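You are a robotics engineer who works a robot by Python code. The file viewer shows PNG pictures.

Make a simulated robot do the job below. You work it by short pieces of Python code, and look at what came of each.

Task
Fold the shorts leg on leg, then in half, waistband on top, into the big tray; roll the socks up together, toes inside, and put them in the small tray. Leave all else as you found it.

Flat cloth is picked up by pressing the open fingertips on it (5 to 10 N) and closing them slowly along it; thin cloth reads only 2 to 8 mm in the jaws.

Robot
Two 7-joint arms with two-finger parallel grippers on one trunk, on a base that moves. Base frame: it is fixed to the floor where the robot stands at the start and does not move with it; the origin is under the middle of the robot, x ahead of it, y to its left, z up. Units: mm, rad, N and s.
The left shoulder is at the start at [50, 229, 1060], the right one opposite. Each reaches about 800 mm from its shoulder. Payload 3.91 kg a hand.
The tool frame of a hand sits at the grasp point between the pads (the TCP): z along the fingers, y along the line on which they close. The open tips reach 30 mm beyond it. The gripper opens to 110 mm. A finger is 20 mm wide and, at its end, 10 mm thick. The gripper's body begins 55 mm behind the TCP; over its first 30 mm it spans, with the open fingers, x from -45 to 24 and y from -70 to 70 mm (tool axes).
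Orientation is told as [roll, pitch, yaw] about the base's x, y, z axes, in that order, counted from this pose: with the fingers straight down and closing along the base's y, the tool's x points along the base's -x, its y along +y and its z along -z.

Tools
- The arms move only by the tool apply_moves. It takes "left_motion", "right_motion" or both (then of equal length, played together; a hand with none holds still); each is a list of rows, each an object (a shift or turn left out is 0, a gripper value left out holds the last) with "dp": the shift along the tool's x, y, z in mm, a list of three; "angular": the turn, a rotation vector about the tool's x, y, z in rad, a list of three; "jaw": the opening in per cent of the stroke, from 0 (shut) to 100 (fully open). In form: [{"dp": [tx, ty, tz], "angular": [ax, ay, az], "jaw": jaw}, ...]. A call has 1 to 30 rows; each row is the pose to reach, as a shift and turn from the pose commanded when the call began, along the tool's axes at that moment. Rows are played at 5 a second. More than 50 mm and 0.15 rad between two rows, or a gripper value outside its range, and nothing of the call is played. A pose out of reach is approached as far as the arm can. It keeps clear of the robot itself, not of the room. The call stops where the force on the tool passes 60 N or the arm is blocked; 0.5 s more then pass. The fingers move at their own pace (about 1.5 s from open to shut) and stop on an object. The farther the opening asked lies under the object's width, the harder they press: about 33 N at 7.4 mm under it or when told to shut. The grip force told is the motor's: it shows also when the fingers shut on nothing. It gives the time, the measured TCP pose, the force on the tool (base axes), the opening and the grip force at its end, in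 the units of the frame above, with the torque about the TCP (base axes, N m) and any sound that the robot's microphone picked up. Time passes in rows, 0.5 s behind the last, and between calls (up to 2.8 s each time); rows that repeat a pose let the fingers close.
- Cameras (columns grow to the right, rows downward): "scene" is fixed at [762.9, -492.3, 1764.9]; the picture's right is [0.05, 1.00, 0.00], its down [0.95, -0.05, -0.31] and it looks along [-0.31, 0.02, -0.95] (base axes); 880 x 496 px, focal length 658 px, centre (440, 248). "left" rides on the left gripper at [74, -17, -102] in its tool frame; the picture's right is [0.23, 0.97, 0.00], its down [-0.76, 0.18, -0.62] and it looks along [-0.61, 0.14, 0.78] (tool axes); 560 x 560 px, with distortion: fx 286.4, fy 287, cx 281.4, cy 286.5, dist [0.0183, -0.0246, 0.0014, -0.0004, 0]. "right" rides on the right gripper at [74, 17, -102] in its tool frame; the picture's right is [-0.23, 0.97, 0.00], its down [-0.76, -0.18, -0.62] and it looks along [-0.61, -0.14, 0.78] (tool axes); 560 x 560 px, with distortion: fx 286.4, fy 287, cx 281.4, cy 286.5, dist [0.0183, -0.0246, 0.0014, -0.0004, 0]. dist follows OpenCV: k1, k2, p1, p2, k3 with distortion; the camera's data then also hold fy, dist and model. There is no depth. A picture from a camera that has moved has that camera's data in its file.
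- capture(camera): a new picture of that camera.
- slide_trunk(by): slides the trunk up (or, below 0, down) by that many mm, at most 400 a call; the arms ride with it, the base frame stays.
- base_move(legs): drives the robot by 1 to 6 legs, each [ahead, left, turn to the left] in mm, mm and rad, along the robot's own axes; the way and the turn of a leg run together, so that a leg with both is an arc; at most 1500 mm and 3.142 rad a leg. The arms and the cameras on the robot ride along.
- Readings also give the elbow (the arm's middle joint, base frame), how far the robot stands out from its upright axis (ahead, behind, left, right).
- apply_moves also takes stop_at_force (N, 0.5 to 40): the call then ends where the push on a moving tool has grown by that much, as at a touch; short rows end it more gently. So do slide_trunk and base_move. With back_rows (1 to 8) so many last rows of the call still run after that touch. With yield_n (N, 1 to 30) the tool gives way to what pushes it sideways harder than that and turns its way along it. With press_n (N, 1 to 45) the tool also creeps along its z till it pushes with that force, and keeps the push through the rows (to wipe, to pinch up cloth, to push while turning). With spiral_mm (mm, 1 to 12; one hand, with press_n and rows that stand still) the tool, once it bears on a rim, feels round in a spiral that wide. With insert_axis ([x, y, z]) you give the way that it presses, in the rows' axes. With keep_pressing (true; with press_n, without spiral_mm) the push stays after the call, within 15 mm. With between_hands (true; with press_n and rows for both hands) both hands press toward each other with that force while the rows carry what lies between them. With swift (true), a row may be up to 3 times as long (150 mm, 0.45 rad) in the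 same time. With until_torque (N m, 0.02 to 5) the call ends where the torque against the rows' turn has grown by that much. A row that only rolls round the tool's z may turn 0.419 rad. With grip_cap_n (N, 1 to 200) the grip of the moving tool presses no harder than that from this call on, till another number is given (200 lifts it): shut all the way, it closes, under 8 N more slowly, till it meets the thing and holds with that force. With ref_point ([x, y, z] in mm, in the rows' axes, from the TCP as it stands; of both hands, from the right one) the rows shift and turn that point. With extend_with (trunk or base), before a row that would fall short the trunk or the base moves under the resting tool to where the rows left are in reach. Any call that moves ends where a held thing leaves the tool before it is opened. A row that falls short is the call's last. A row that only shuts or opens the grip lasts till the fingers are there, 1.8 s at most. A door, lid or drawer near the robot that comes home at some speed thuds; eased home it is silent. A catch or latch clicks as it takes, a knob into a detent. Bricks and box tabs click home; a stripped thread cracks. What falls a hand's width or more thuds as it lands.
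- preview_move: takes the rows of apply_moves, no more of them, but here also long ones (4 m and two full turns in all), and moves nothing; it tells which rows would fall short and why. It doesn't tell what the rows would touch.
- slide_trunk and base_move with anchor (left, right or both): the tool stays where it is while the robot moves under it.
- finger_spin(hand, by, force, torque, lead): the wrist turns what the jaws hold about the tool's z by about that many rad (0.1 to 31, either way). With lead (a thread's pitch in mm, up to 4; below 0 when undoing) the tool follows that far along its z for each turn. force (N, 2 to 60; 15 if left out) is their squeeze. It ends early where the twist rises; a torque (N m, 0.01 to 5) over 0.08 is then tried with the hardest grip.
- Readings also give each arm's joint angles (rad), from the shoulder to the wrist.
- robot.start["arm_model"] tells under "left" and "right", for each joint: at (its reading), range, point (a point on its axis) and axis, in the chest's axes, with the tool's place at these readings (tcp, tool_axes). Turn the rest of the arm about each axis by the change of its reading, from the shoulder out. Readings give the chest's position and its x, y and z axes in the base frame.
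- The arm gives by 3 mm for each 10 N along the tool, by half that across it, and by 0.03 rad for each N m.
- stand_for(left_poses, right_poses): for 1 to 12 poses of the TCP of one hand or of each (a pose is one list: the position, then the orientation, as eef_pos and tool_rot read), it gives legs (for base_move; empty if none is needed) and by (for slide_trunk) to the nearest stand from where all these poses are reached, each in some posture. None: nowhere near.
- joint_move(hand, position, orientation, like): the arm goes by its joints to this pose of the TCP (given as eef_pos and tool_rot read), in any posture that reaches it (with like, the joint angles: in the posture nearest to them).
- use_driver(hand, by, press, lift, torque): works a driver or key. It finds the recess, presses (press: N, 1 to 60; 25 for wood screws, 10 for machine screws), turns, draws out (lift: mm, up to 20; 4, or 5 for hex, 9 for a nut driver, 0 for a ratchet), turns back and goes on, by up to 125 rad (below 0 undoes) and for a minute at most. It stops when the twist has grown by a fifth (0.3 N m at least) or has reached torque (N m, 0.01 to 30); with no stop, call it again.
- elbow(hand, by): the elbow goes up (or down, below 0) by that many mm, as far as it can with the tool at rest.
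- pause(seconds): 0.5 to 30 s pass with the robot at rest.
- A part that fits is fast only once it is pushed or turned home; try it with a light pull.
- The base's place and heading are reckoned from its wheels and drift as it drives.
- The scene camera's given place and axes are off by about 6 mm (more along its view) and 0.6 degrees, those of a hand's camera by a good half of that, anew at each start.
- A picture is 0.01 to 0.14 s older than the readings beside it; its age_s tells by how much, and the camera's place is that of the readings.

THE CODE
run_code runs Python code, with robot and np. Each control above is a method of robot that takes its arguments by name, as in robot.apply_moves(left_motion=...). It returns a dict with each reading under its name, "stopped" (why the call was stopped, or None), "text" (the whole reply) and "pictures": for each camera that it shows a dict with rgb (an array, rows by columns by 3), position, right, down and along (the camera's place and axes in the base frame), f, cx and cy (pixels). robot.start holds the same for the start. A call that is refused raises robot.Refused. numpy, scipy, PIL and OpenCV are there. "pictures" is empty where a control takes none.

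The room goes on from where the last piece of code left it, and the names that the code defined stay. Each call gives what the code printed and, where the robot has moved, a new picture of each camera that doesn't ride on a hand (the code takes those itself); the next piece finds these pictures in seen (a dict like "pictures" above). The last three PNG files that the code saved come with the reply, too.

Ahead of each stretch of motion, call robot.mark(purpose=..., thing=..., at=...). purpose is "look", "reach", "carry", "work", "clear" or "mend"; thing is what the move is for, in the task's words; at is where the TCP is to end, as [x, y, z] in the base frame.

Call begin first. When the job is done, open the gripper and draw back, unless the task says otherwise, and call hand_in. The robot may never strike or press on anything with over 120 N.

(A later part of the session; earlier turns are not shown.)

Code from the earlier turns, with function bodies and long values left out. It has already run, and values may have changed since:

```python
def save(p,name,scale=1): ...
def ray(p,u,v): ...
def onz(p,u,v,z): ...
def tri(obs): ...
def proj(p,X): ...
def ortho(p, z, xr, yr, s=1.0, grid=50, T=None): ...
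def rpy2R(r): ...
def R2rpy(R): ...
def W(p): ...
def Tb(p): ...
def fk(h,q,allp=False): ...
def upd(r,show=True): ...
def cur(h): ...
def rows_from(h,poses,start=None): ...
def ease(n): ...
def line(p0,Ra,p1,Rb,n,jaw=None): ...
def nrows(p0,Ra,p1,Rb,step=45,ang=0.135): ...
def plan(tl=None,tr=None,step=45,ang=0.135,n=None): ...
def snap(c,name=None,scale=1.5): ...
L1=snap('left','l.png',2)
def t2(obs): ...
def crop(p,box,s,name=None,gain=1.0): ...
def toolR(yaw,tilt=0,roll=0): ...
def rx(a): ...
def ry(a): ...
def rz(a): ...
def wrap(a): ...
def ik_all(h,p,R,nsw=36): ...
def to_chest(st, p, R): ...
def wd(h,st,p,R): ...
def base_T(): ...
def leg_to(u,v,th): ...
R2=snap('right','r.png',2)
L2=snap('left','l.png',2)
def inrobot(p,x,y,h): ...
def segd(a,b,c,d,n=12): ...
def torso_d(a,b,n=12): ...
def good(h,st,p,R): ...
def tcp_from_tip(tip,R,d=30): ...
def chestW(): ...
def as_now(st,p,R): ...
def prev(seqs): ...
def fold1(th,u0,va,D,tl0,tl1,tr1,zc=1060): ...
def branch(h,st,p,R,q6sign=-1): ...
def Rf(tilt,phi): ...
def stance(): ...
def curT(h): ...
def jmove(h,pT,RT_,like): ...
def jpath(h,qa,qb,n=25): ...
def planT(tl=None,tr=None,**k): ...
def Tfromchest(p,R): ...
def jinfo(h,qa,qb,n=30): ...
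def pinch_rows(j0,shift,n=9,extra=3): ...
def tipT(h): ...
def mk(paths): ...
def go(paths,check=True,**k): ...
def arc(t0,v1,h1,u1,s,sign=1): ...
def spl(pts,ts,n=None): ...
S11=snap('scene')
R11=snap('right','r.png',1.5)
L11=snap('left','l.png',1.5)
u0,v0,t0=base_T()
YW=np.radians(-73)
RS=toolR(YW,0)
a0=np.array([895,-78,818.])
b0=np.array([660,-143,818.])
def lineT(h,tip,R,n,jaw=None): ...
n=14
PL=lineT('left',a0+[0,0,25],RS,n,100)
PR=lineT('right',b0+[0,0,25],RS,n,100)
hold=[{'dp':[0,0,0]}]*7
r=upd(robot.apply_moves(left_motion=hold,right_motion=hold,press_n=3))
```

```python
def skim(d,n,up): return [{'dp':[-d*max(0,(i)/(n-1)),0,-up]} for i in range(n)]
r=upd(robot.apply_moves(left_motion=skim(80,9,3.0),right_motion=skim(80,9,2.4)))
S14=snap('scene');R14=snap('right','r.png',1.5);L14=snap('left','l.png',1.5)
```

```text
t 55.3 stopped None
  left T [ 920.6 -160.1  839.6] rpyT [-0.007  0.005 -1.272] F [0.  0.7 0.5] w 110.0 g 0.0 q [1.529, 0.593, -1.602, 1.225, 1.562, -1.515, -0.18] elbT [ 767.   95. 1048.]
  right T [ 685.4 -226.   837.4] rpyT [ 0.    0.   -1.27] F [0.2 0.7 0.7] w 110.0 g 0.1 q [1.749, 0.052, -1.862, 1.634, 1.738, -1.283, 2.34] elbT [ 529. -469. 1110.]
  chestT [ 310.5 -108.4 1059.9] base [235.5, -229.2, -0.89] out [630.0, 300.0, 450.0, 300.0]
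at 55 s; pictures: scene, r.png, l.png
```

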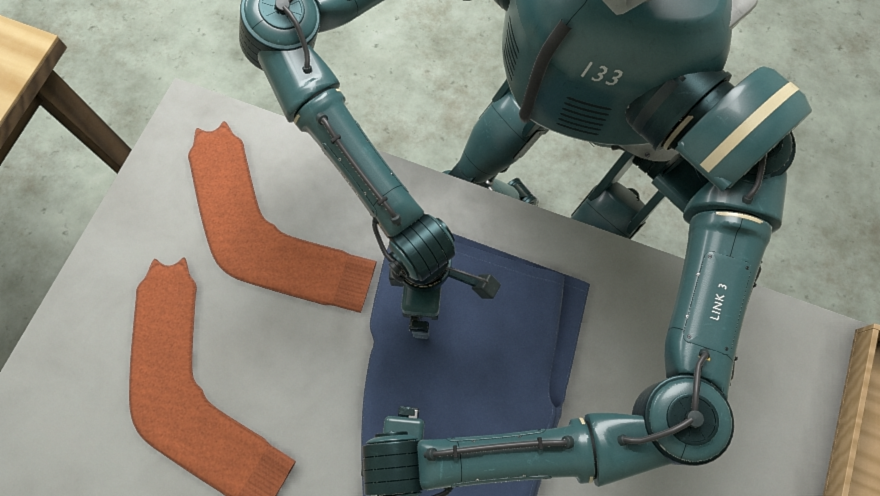

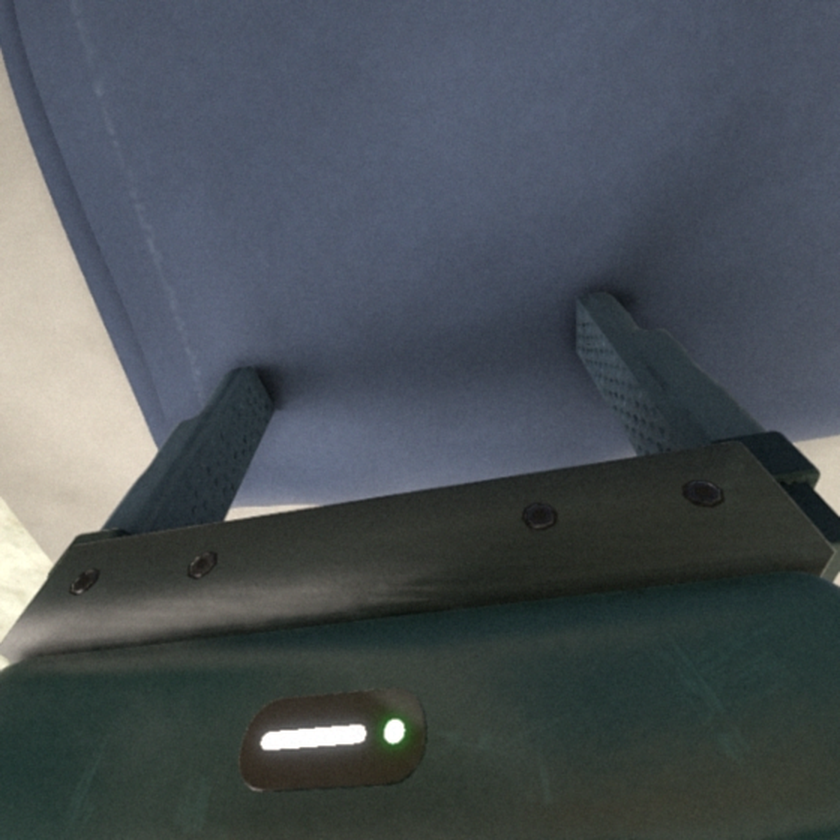

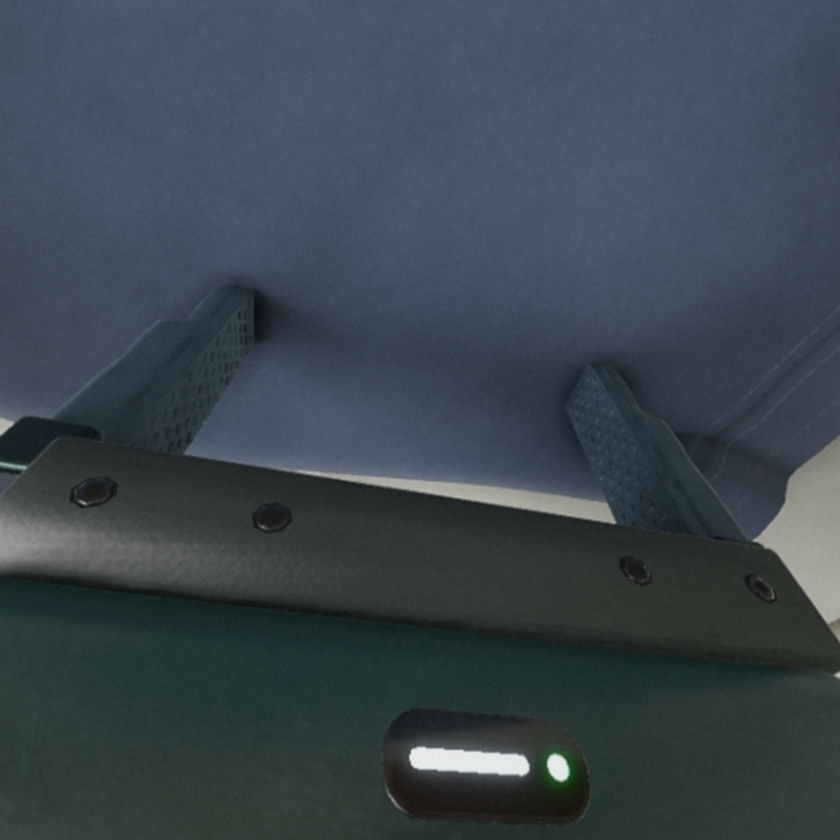

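```python
tl,_=tipT('left');tr,_=tipT('right');n=27
A=spl([[*tr,YW],[*(tr+[3,-5,45]),YW+0.1],[740,-260,920,0.0],[822,-245,905,np.pi/2]],[0,3,14,27])
B=spl([[*tl,YW],[*(tl+[0,0,45]),YW],[860,-50,915,-1.5],[822,-8,905,-np.pi/2]],[0,3,14,27])
PR=[(a[:3],toolR(a[3]),58) if i>3 else (a[:3],toolR(a[3]),None) for i,a in enumerate(A)]
PL=[(b[:3],toolR(b[3]),58) if i>3 else (b[:3],toolR(b[3]),None) for i,b in enumerate(B)]
print(np.abs(np.diff(A[:,3])).max())
robot.mark(purpose='reach',thing='shorts, middle of both long edges',at=W([822,-240,836]).tolist())
r=go({'left':PL,'right':PR})
S15=snap('scene');R15=snap('right','r.png',1.5);L15=snap('left','l.png',1.5)
```

```text
0.15466547876039505
Traceback (most recent call last):
  File "code40", line 9, in <module>
    r=go({'left':PL,'right':PR})
  File "code28", line 12, in go
    return upd(robot.apply_moves(**m,**k))
               ~~~~~~~~~~~~~~~~~^^^^^^^^^
Refused: row 18 steps farther than a row can; nothing moved
at 55 s; pictures: scene
```

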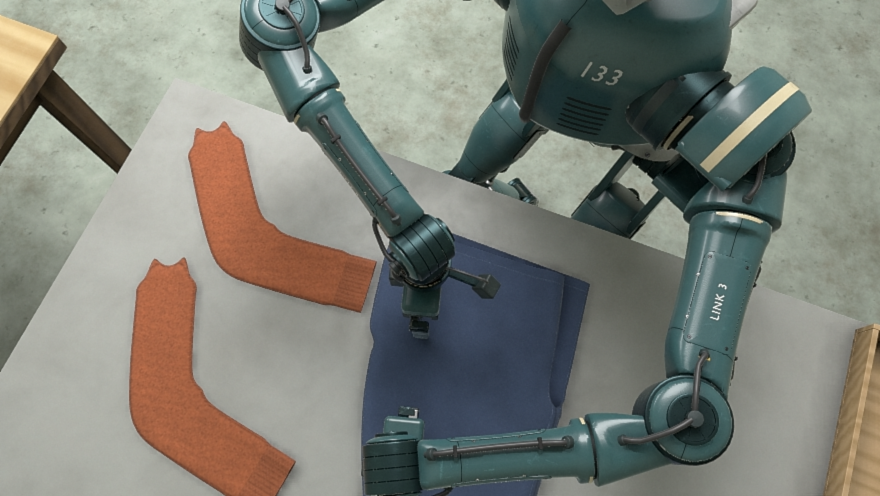

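```python
A=spl([[*tr,YW],[*(tr+[3,-5,45]),YW+0.2],[740,-260,920,0.1],[810,-248,910,1.3],[822,-245,905,np.pi/2]],[0,3,13,23,27])
PR=[(a[:3],toolR(a[3]),58) if i>3 else (a[:3],toolR(a[3]),None) for i,a in enumerate(A)]
print(np.abs(np.diff(A[:,3])).max())
r=go({'left':PL,'right':PR})
S15=snap('scene');R15=snap('right','r.png',1.5);L15=snap('left','l.png',1.5)
```

```text
0.13216708669866584
t 61.3 stopped None
  left T [821.4  -7.8 934.6] rpyT [ 0.007 -0.003 -1.573] F [-0.1 -0.4 -0.4] w 63.8 g 0.0 q [1.695, 1.185, -1.51, 1.943, 1.674, -1.712, -0.346] elbT [ 701.  266. 1078.]
  right T [ 822.2 -245.3  934. ] rpyT [ 0.002 -0.003  1.569] F [-0.1  0.3 -0.4] w 63.6 g 0.0 q [1.719, -0.229, -1.6, 0.782, 1.721, -1.628, -1.018] elbT [ 557. -386. 1104.]
  chestT [ 310.6 -108.5 1060.3] base [235.5, -229.2, -0.89] out [580.0, 300.0, 570.0, 300.0]
at 61 s; pictures: scene, r.png, l.png
```

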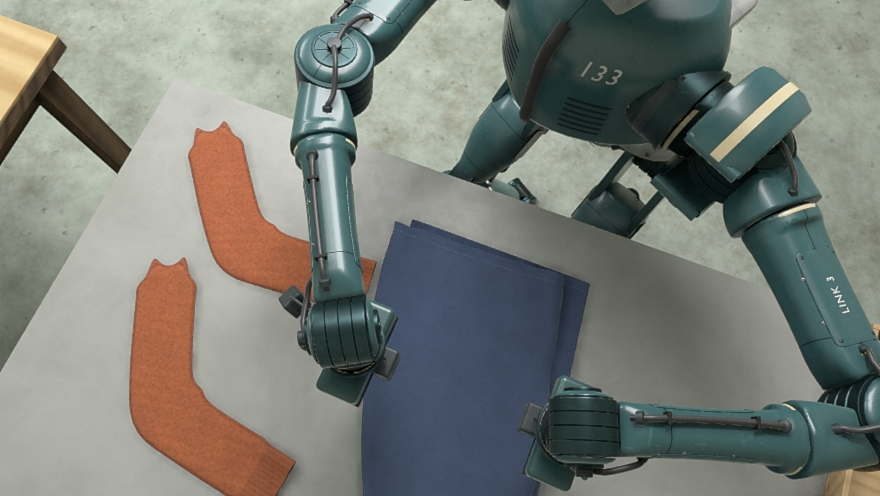

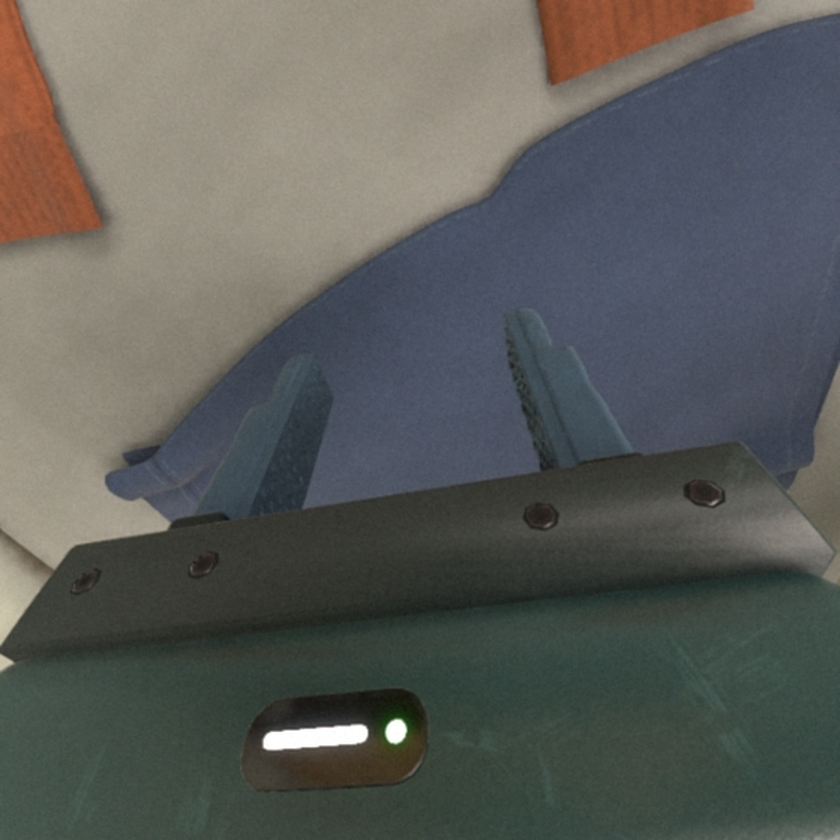

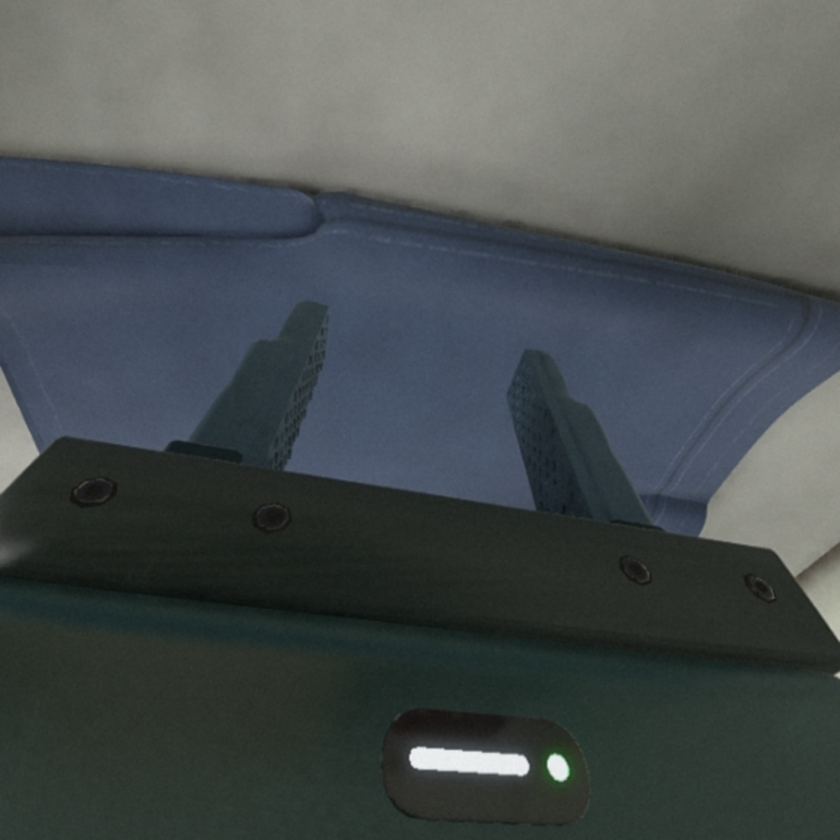

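```python
ortho(S15,806,(520,950),(-400,100),2.2,20,T=W).save('o1.png')
ortho(L15,808,(520,1130),(-400,100),2,20,T=W).save('o2.png')
ortho(R15,806,(520,1130),(-400,100),2,20,T=W).save('o3.png')
```

```text
at 61 s; pictures: o1.png, o2.png, o3.png
```

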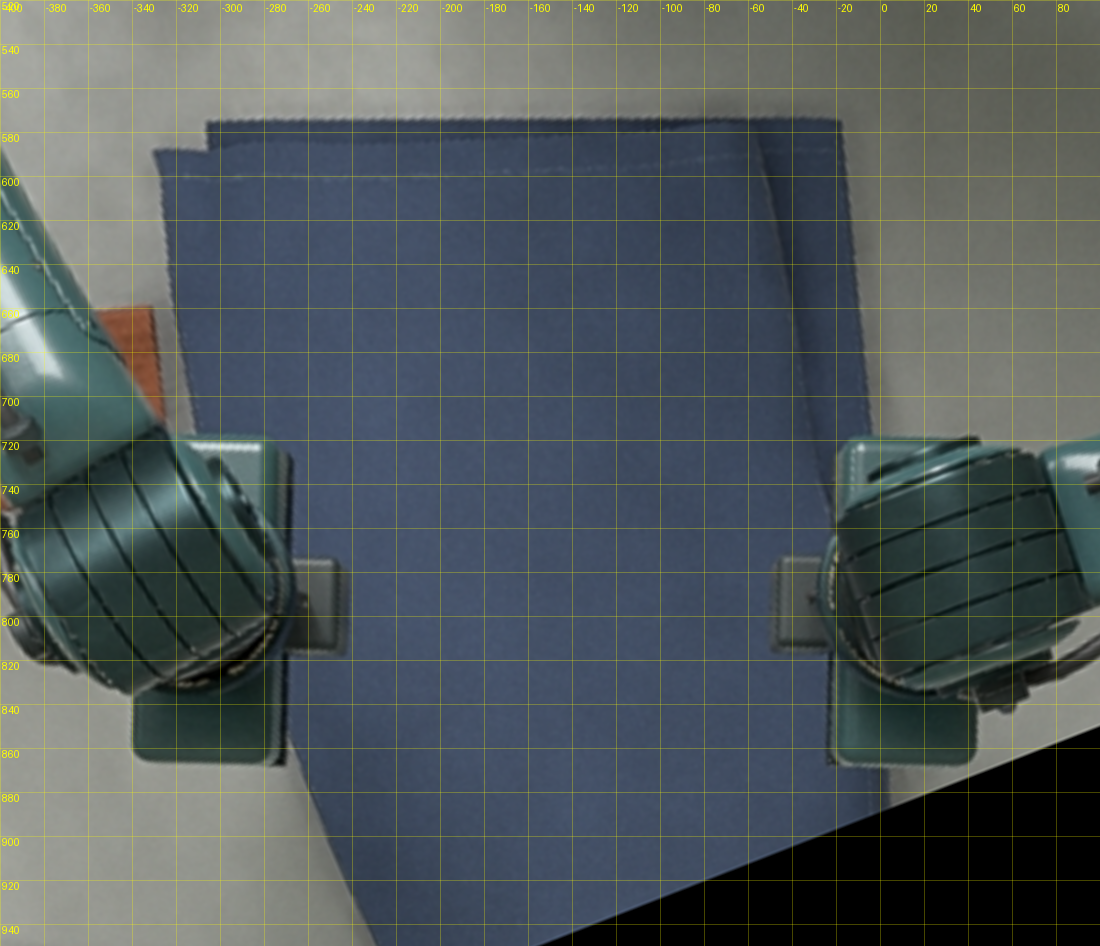

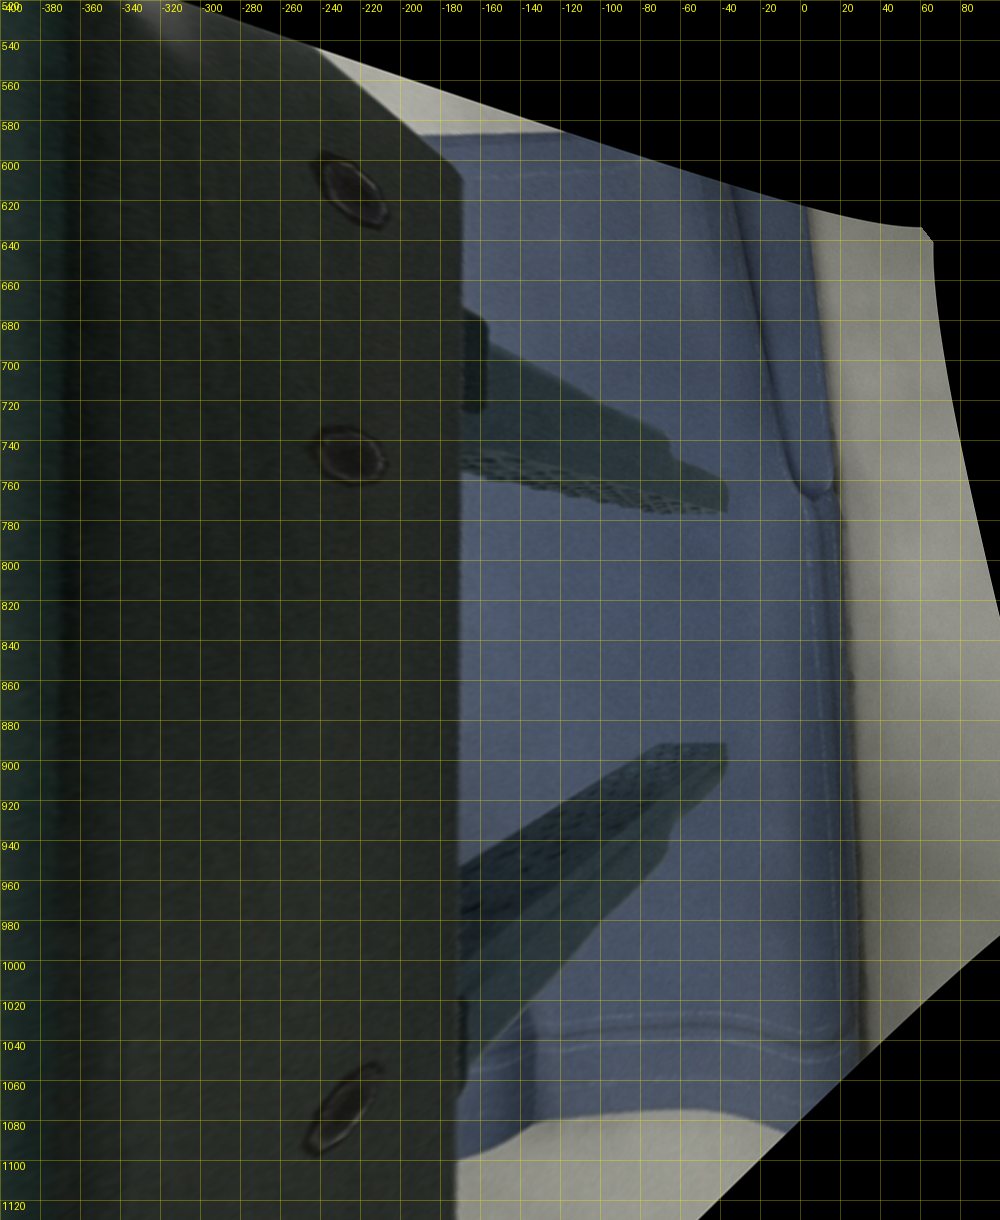

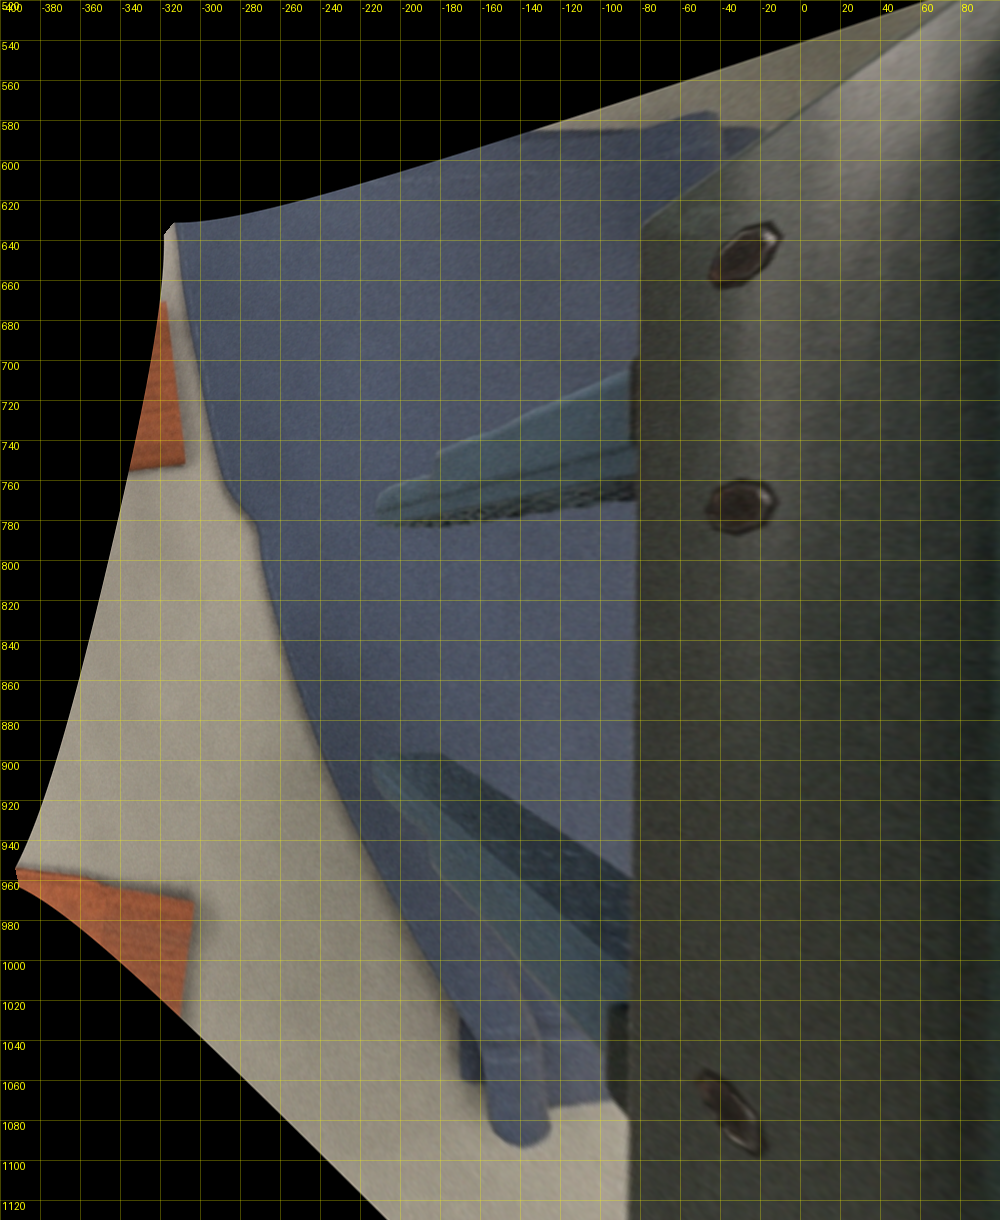

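```python
RL=toolR(-np.pi/2);RR=toolR(np.pi/2)
r=go({'left':lineT('left',[825,-6,816],RL,5),'right':lineT('right',[826,-233,813],RR,5)})
hold=[{'dp':[0,0,0]}]*6
r=upd(robot.apply_moves(left_motion=hold,right_motion=hold,press_n=9,keep_pressing=True))
Ra=snap('right');La=snap('left')
robot.mark(purpose='work',thing='shorts: pinch at half length',at=W([826,-233,836]).tolist())
r=upd(robot.apply_moves(left_motion=pinch_rows(58,0,12,4),right_motion=pinch_rows(58,0,12,4),press_n=9))
R16=snap('right','r.png',1.5);L16=snap('left','l.png',1.5)
```

```text
t 62.8 stopped None
  left T [825.1  -6.1 845.6] rpyT [-0.005  0.002 -1.571] F [-0.3 -0.3 -0.3] w 63.8 g 0.0 q [1.552, 1.19, -1.634, 1.937, 1.539, -1.501, -0.363] elbT [ 702.  267. 1058.]
  right T [ 826.4 -233.7  843.2] rpyT [-0.002  0.002  1.567] F [ 0.4  0.4 -0.1] w 63.6 g 0.1 q [1.555, -0.271, -1.669, 0.75, 1.625, -1.496, -1.009] elbT [ 562. -374. 1055.]
  chestT [ 310.4 -108.6 1061.5] base [235.5, -229.2, -0.89] out [580.0, 300.0, 570.0, 300.0]
t 64.3 stopped None
  left T [825.3  -7.7 838.3] rpyT [-0.002 -0.002 -1.571] F [-1.  -1.9 11.1] w 63.8 g 0.1 q [1.534, 1.185, -1.637, 1.932, 1.525, -1.482, -0.363] elbT [ 702.  265. 1055.]
  right T [ 826.1 -233.9  834.3] rpyT [-0.002  0.     1.567] F [2.1 0.6 7.8] w 63.2 g 0.1 q [1.534, -0.274, -1.67, 0.738, 1.613, -1.484, -1.014] elbT [ 561. -374. 1049.]
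  chestT [ 309.5 -108.8 1061.4] base [235.5, -229.2, -0.89] out [580.0, 300.0, 570.0, 300.0]
t 72.6 stopped None
  left T [824.8  -7.6 838.3] rpyT [ 0.005  0.    -1.567] F [ 0.8 -2.8  8.6] w 8.2 g 15.4 q [1.531, 1.187, -1.634, 1.939, 1.517, -1.482, -0.353] elbT [ 702.  266. 1055.]
  right T [ 826.4 -233.   834.3] rpyT [-0.004  0.     1.569] F [0.3 0.6 9.6] w 10.4 g 31.2 q [1.531, -0.278, -1.663, 0.735, 1.604, -1.487, -1.018] elbT [ 562. -373. 1048.]
  chestT [ 309.4 -108.7 1061.3] base [235.5, -229.2, -0.89] out [580.0, 300.0, 570.0, 300.0]
at 73 s; pictures: scene, r.png, l.png
```

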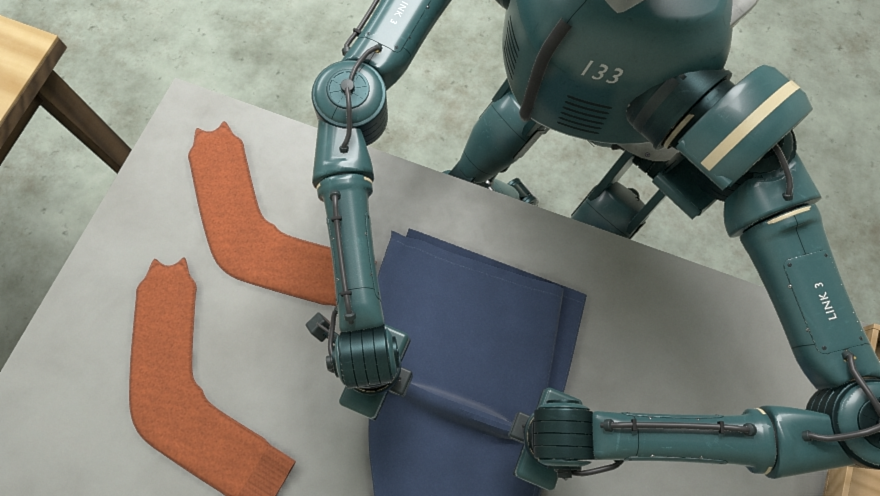

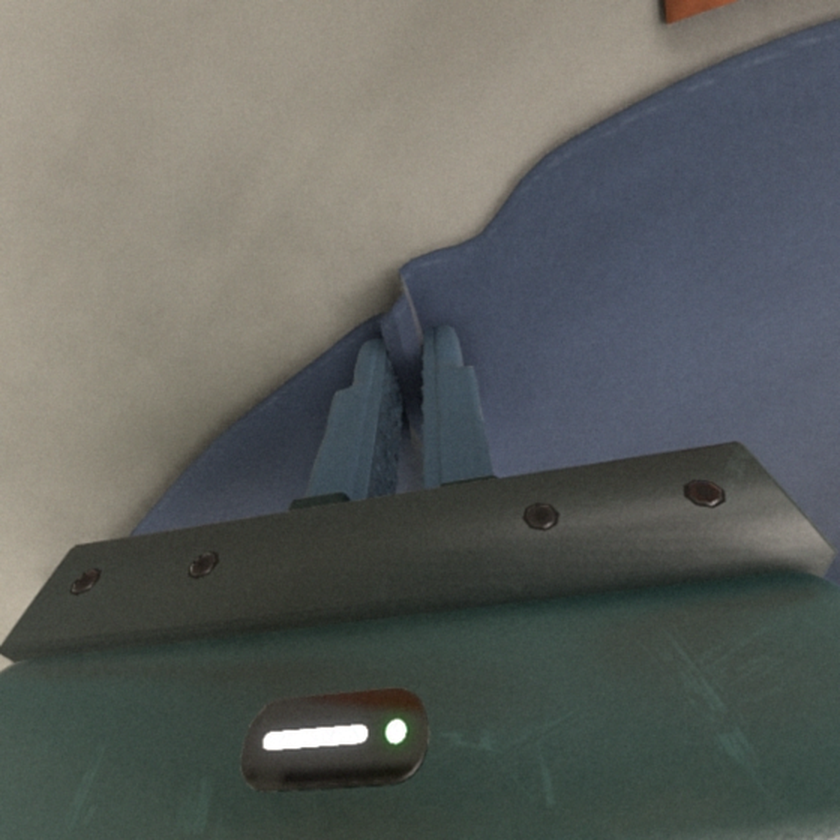

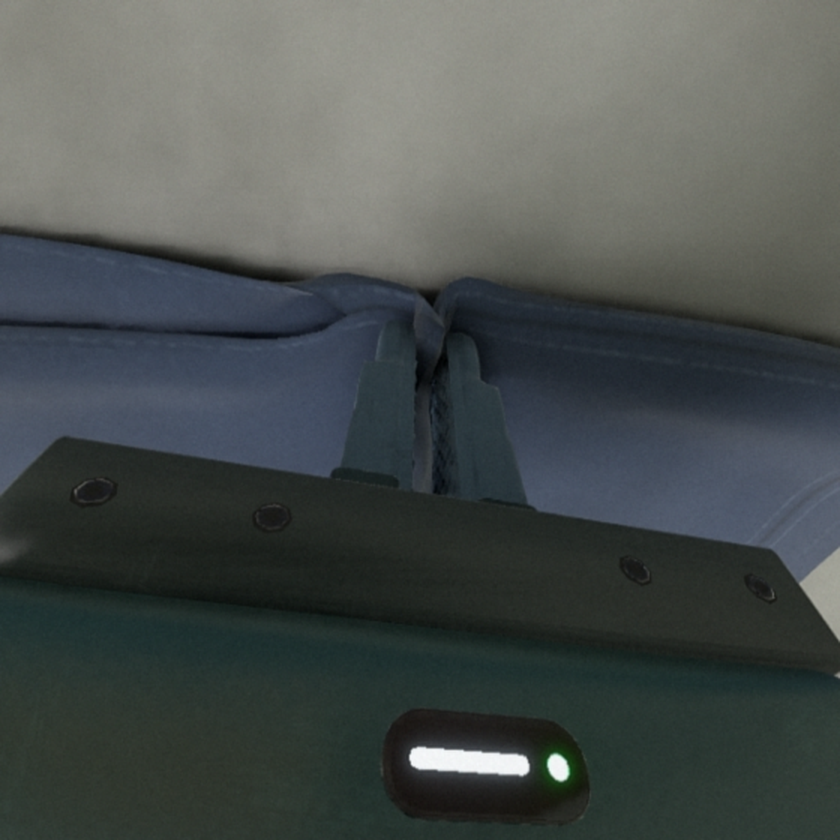

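```python
tl,_=tipT('left');tr,_=tipT('right')
D=spl([[0,0,0],[0,8,25],[0,28,90]],[0,3,7])
robot.mark(purpose='work',thing='shorts: fold in half by lifting their middle',at=W([800,-180,1140]).tolist())
r=go({'left':[(tl+d,RL,None) for d in D],'right':[(tr+d,RR,None) for d in D]})
R17=snap('right','r.png',1.5);L17=snap('left','l.png',1.5)
```

```text
t 74.4 stopped None
  left T [825.6  22.  922.8] rpyT [-0.006  0.003 -1.567] F [-0.1 -1.3 -1.1] w 7.5 g 13.0 q [1.662, 1.264, -1.508, 1.943, 1.655, -1.705, -0.421] elbT [ 686.  284. 1073.]
  right T [ 826.2 -204.9  920.2] rpyT [-0.     0.004  1.569] F [-0.   1.  -0.7] w 10.2 g 30.7 q [1.67, -0.356, -1.55, 0.665, 1.637, -1.637, -1.005] elbT [ 563. -347. 1090.]
  chestT [ 310.4 -108.5 1061.2] base [235.5, -229.2, -0.89] out [570.0, 300.0, 580.0, 300.0]
at 75 s; pictures: scene, r.png, l.png
```

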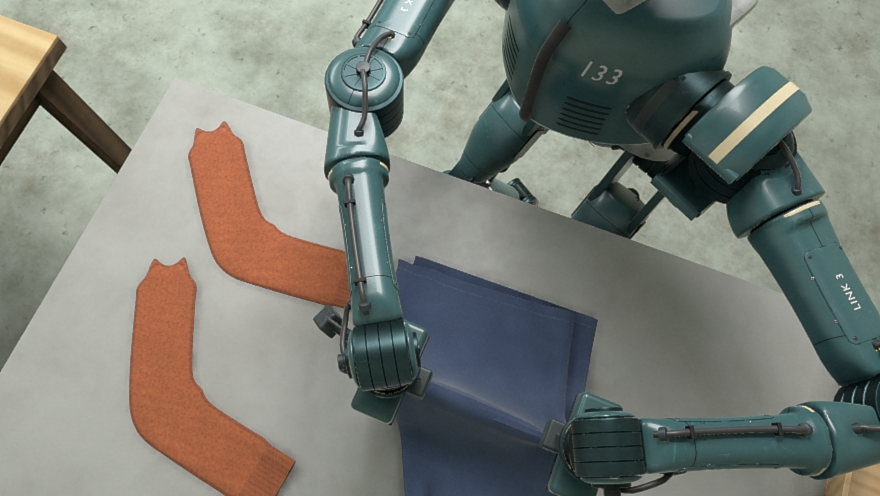

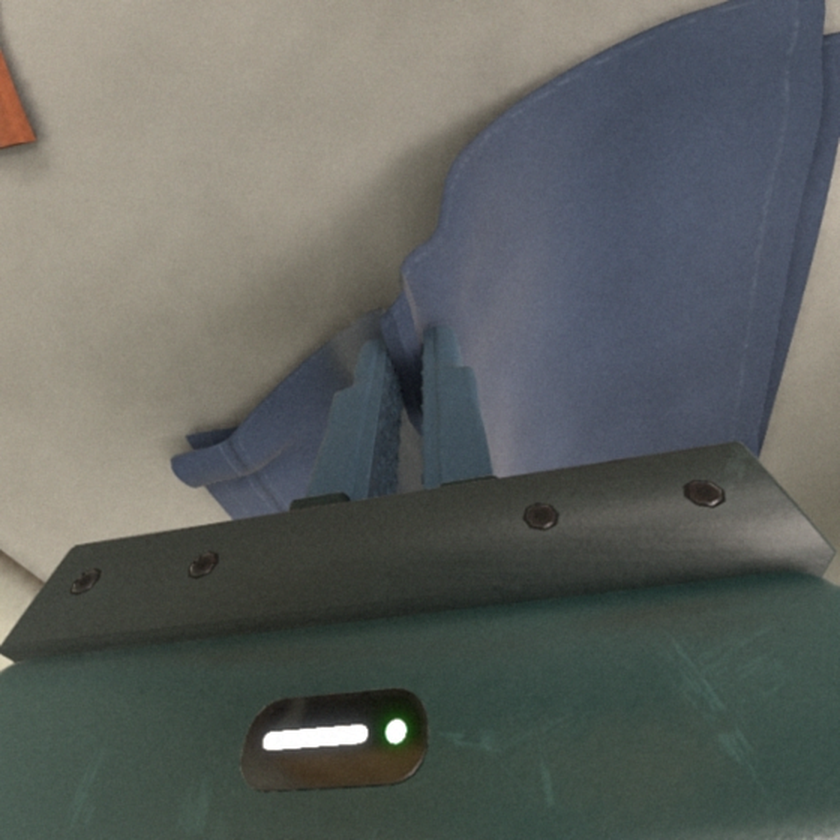

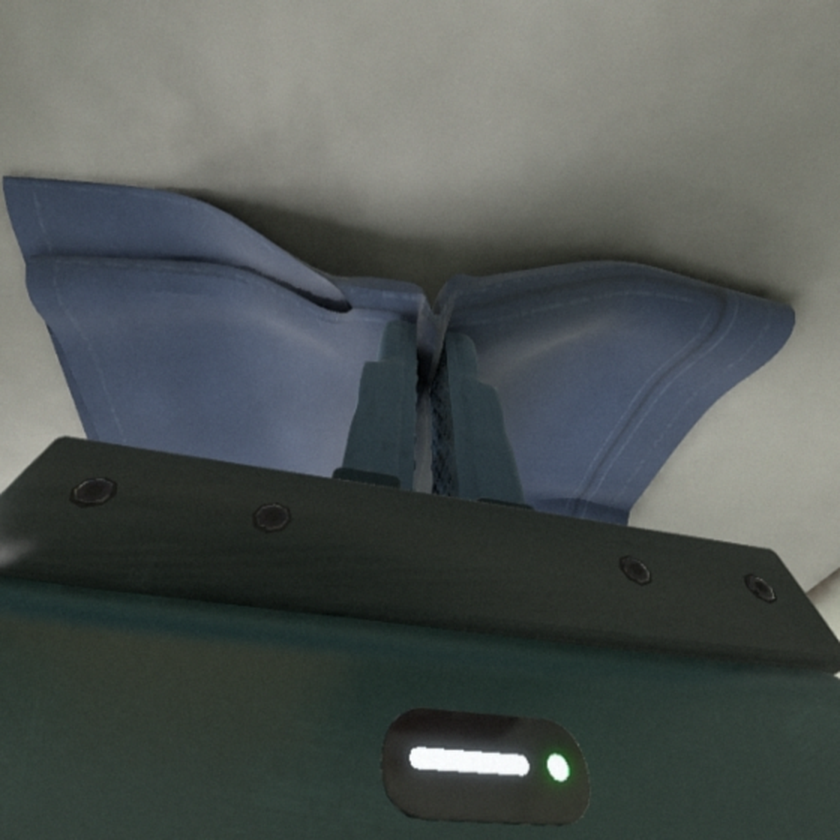

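```python
print('corner',t2([(L2,420/2,582/2),(L1,542/2,643/2),(R2,803/2,562/2)]))
for p,pts in((L1,[(1118,421),(850,519)]),(L2,[(1118,298),(700,462)])):
    for z in(0,800): print(z,[Tb(onz(p,u/2,v/2,z)).round().tolist() for u,v in pts])
for p,pts in((L1,[(1000,0),(765,208)]),(L2,[(830,0),(728,92)])):
    print('floor edge',[Tb(onz(p,u/2,v/2,0)).round().tolist() for u,v in pts])
```

```text
corner (array([1210.8,  903.3,  813. ]), [3.7, 6.7, 8.6])
0 [[349.0, 2169.0, 0.0], [1120.0, 2134.0, 0.0]]
800 [[250.0, 933.0, 800.0], [519.0, 920.0, 800.0]]
0 [[119.0, 1844.0, 0.0], [1180.0, 1816.0, 0.0]]
800 [[272.0, 925.0, 800.0], [642.0, 915.0, 800.0]]
floor edge [[163.0, 941.0, 0.0], [609.0, 941.0, 0.0]]
floor edge [[403.0, 928.0, -0.0], [589.0, 940.0, 0.0]]
at 75 s; pictures: none, as the robot has not moved
```

```python
tl,_=tipT('left');tr,_=tipT('right');c0=(tl+tr)/2;HW=np.linalg.norm(tl-tr)/2;print(c0,HW)
def pair(states,jaw=0):
    PL=[];PR=[]
    for s in states:
        c=np.array(s[:3]);Q=rz(s[3])@ry(-s[4]);e=rz(s[3])@np.array([0,HW,0])
        PL.append((c+e,Q@RL,jaw));PR.append((c-e,Q@RR,jaw))
    return {'left':PL,'right':PR}
sts=spl([[*c0,0,0],[818,-100,990,-0.1,0.08],[815,-125,1065,-0.3,0.2],[830,-170,1110,-0.5,0.3]],[0,5,10,15])
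r=go(pair(sts))
S18=snap('scene');R18=snap('right','r.png',1.5);L18=snap('left','l.png',1.5)
```

```text
[825.84339108 -91.44144104 891.5004575 ] 113.57366569567398
t 78.1 stopped None
  left T [ 877.2  -66.4 1138.5] rpyT [ 0.3   -0.003 -2.072] F [-0.6 -0.5 -2. ] w 7.1 g 12.0 q [2.1, 0.887, -1.473, 1.536, 1.723, -1.84, -0.929] elbT [ 720.  198. 1169.]
  right T [ 769.1 -266.6 1137.9] rpyT [-0.297  0.     1.073] F [ 0.3  0.7 -0.8] w 9.4 g 27.9 q [2.089, -0.04, -1.429, 1.094, 1.707, -1.798, -0.372] elbT [ 507. -425. 1216.]
  chestT [ 310.9 -108.6 1060.6] base [235.5, -229.2, -0.89] out [530.0, 300.0, 520.0, 300.0]
at 81 s; pictures: scene, r.png, l.png
```

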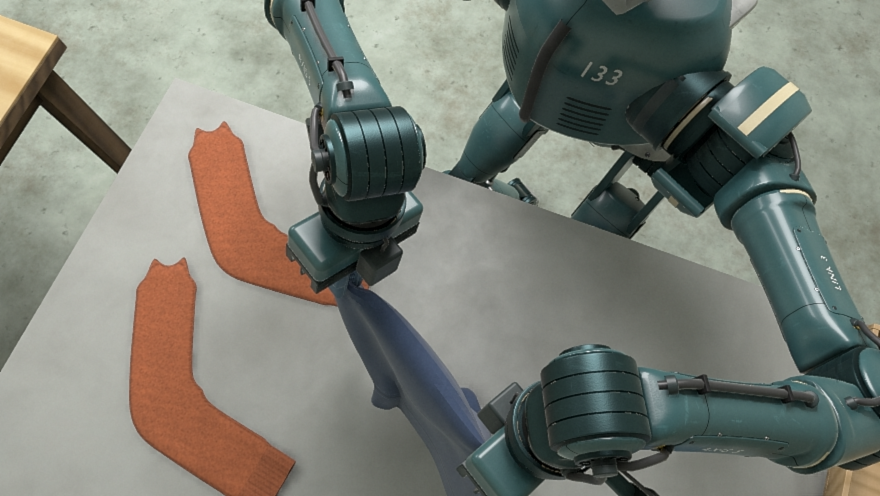

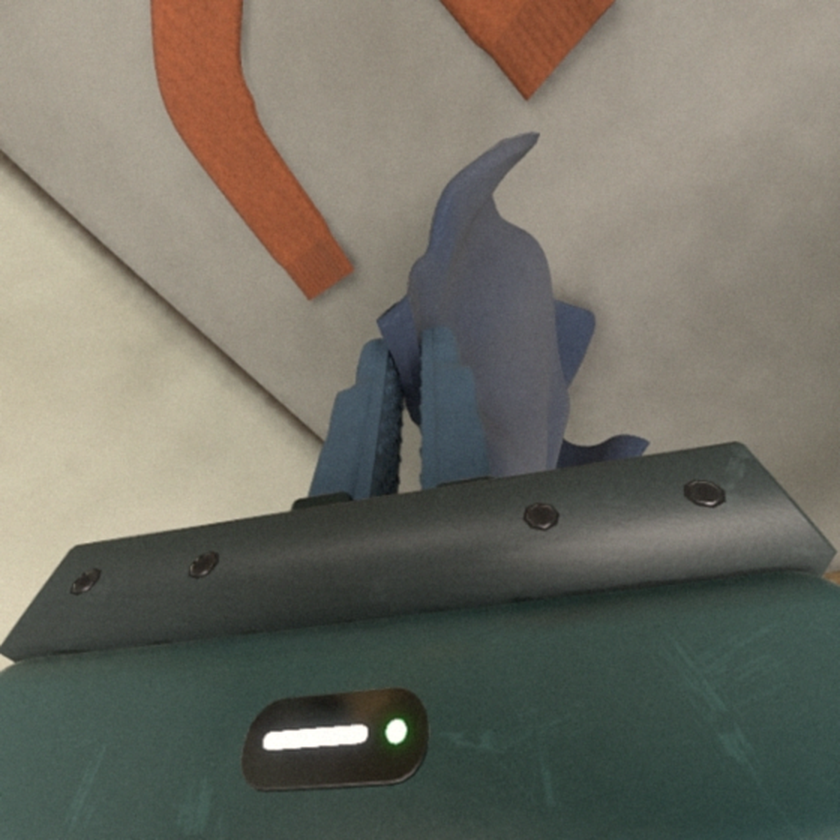

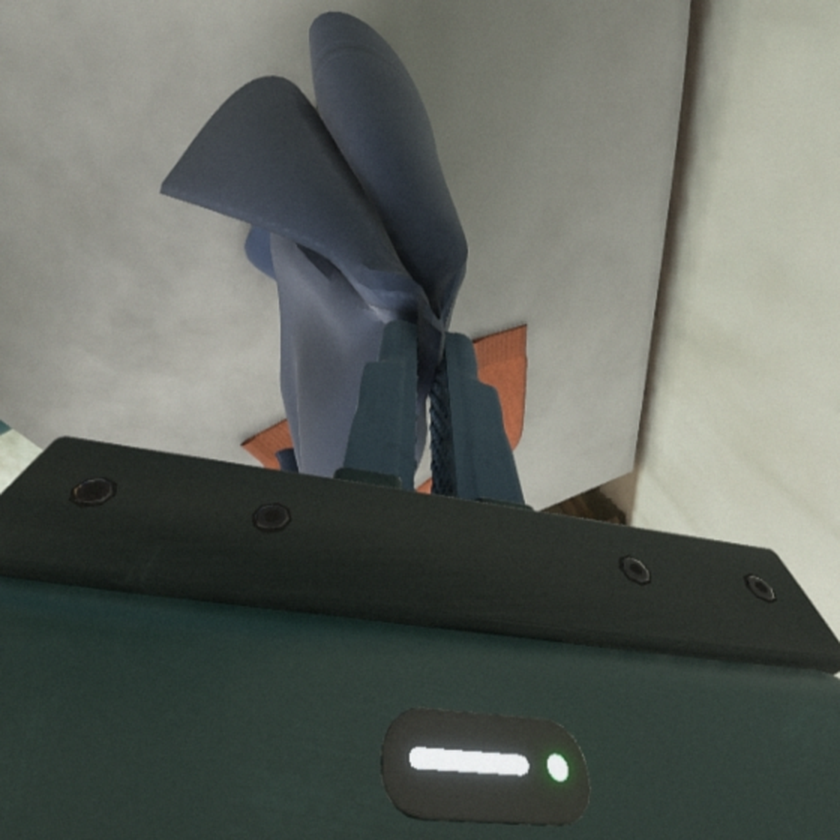

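```python
tl,_=tipT('left');tr,_=tipT('right');cc=(tl+tr)/2;Qp=rz(-0.5)
def loc(x): return (Qp.T@(x-cc)).round()
x,e=t2([(L18,161/1.5,191/1.5),(R18,648/1.5,442/1.5)]);print('inner corner',loc(x),e)
for n_,p,(u,v) in[('outer tip',R18,(538,134)),('bulge',R18,(595,318)),('waist?',R18,(378,322)),('L waist crease',L18,(335,14)),('L leg curl',L18,(275,77)),('L inner',L18,(161,191)),('L top leg',L18,(247,245))]:
    print(n_,[loc(Tb(onz(p,u/1.5,v/1.5,z))).tolist() for z in(880,900)])
crop(S18,(310,250,540,496),5,'a.png',1.7)
crop(R18,(220,60,460,330),4,'b.png',1.7)
crop(L18,(80,0,360,330),4,'c.png',1.9)
```

```text
inner corner [-106.  103. -205.] [1.3, 1.3]
outer tip [[-20.0, -147.0, -230.0], [-22.0, -149.0, -210.0]]
bulge [[-58.0, -11.0, -230.0], [-58.0, -21.0, -210.0]]
waist? [[138.0, -23.0, -230.0], [127.0, -33.0, -210.0]]
L waist crease [[-9.0, 210.0, -230.0], [-12.0, 209.0, -210.0]]
L leg curl [[-41.0, 172.0, -230.0], [-42.0, 173.0, -210.0]]
L inner [[-111.0, 97.0, -230.0], [-107.0, 102.0, -210.0]]
L top leg [[-59.0, 69.0, -230.0], [-58.0, 76.0, -210.0]]
at 81 s; pictures: a.png, b.png, c.png
```

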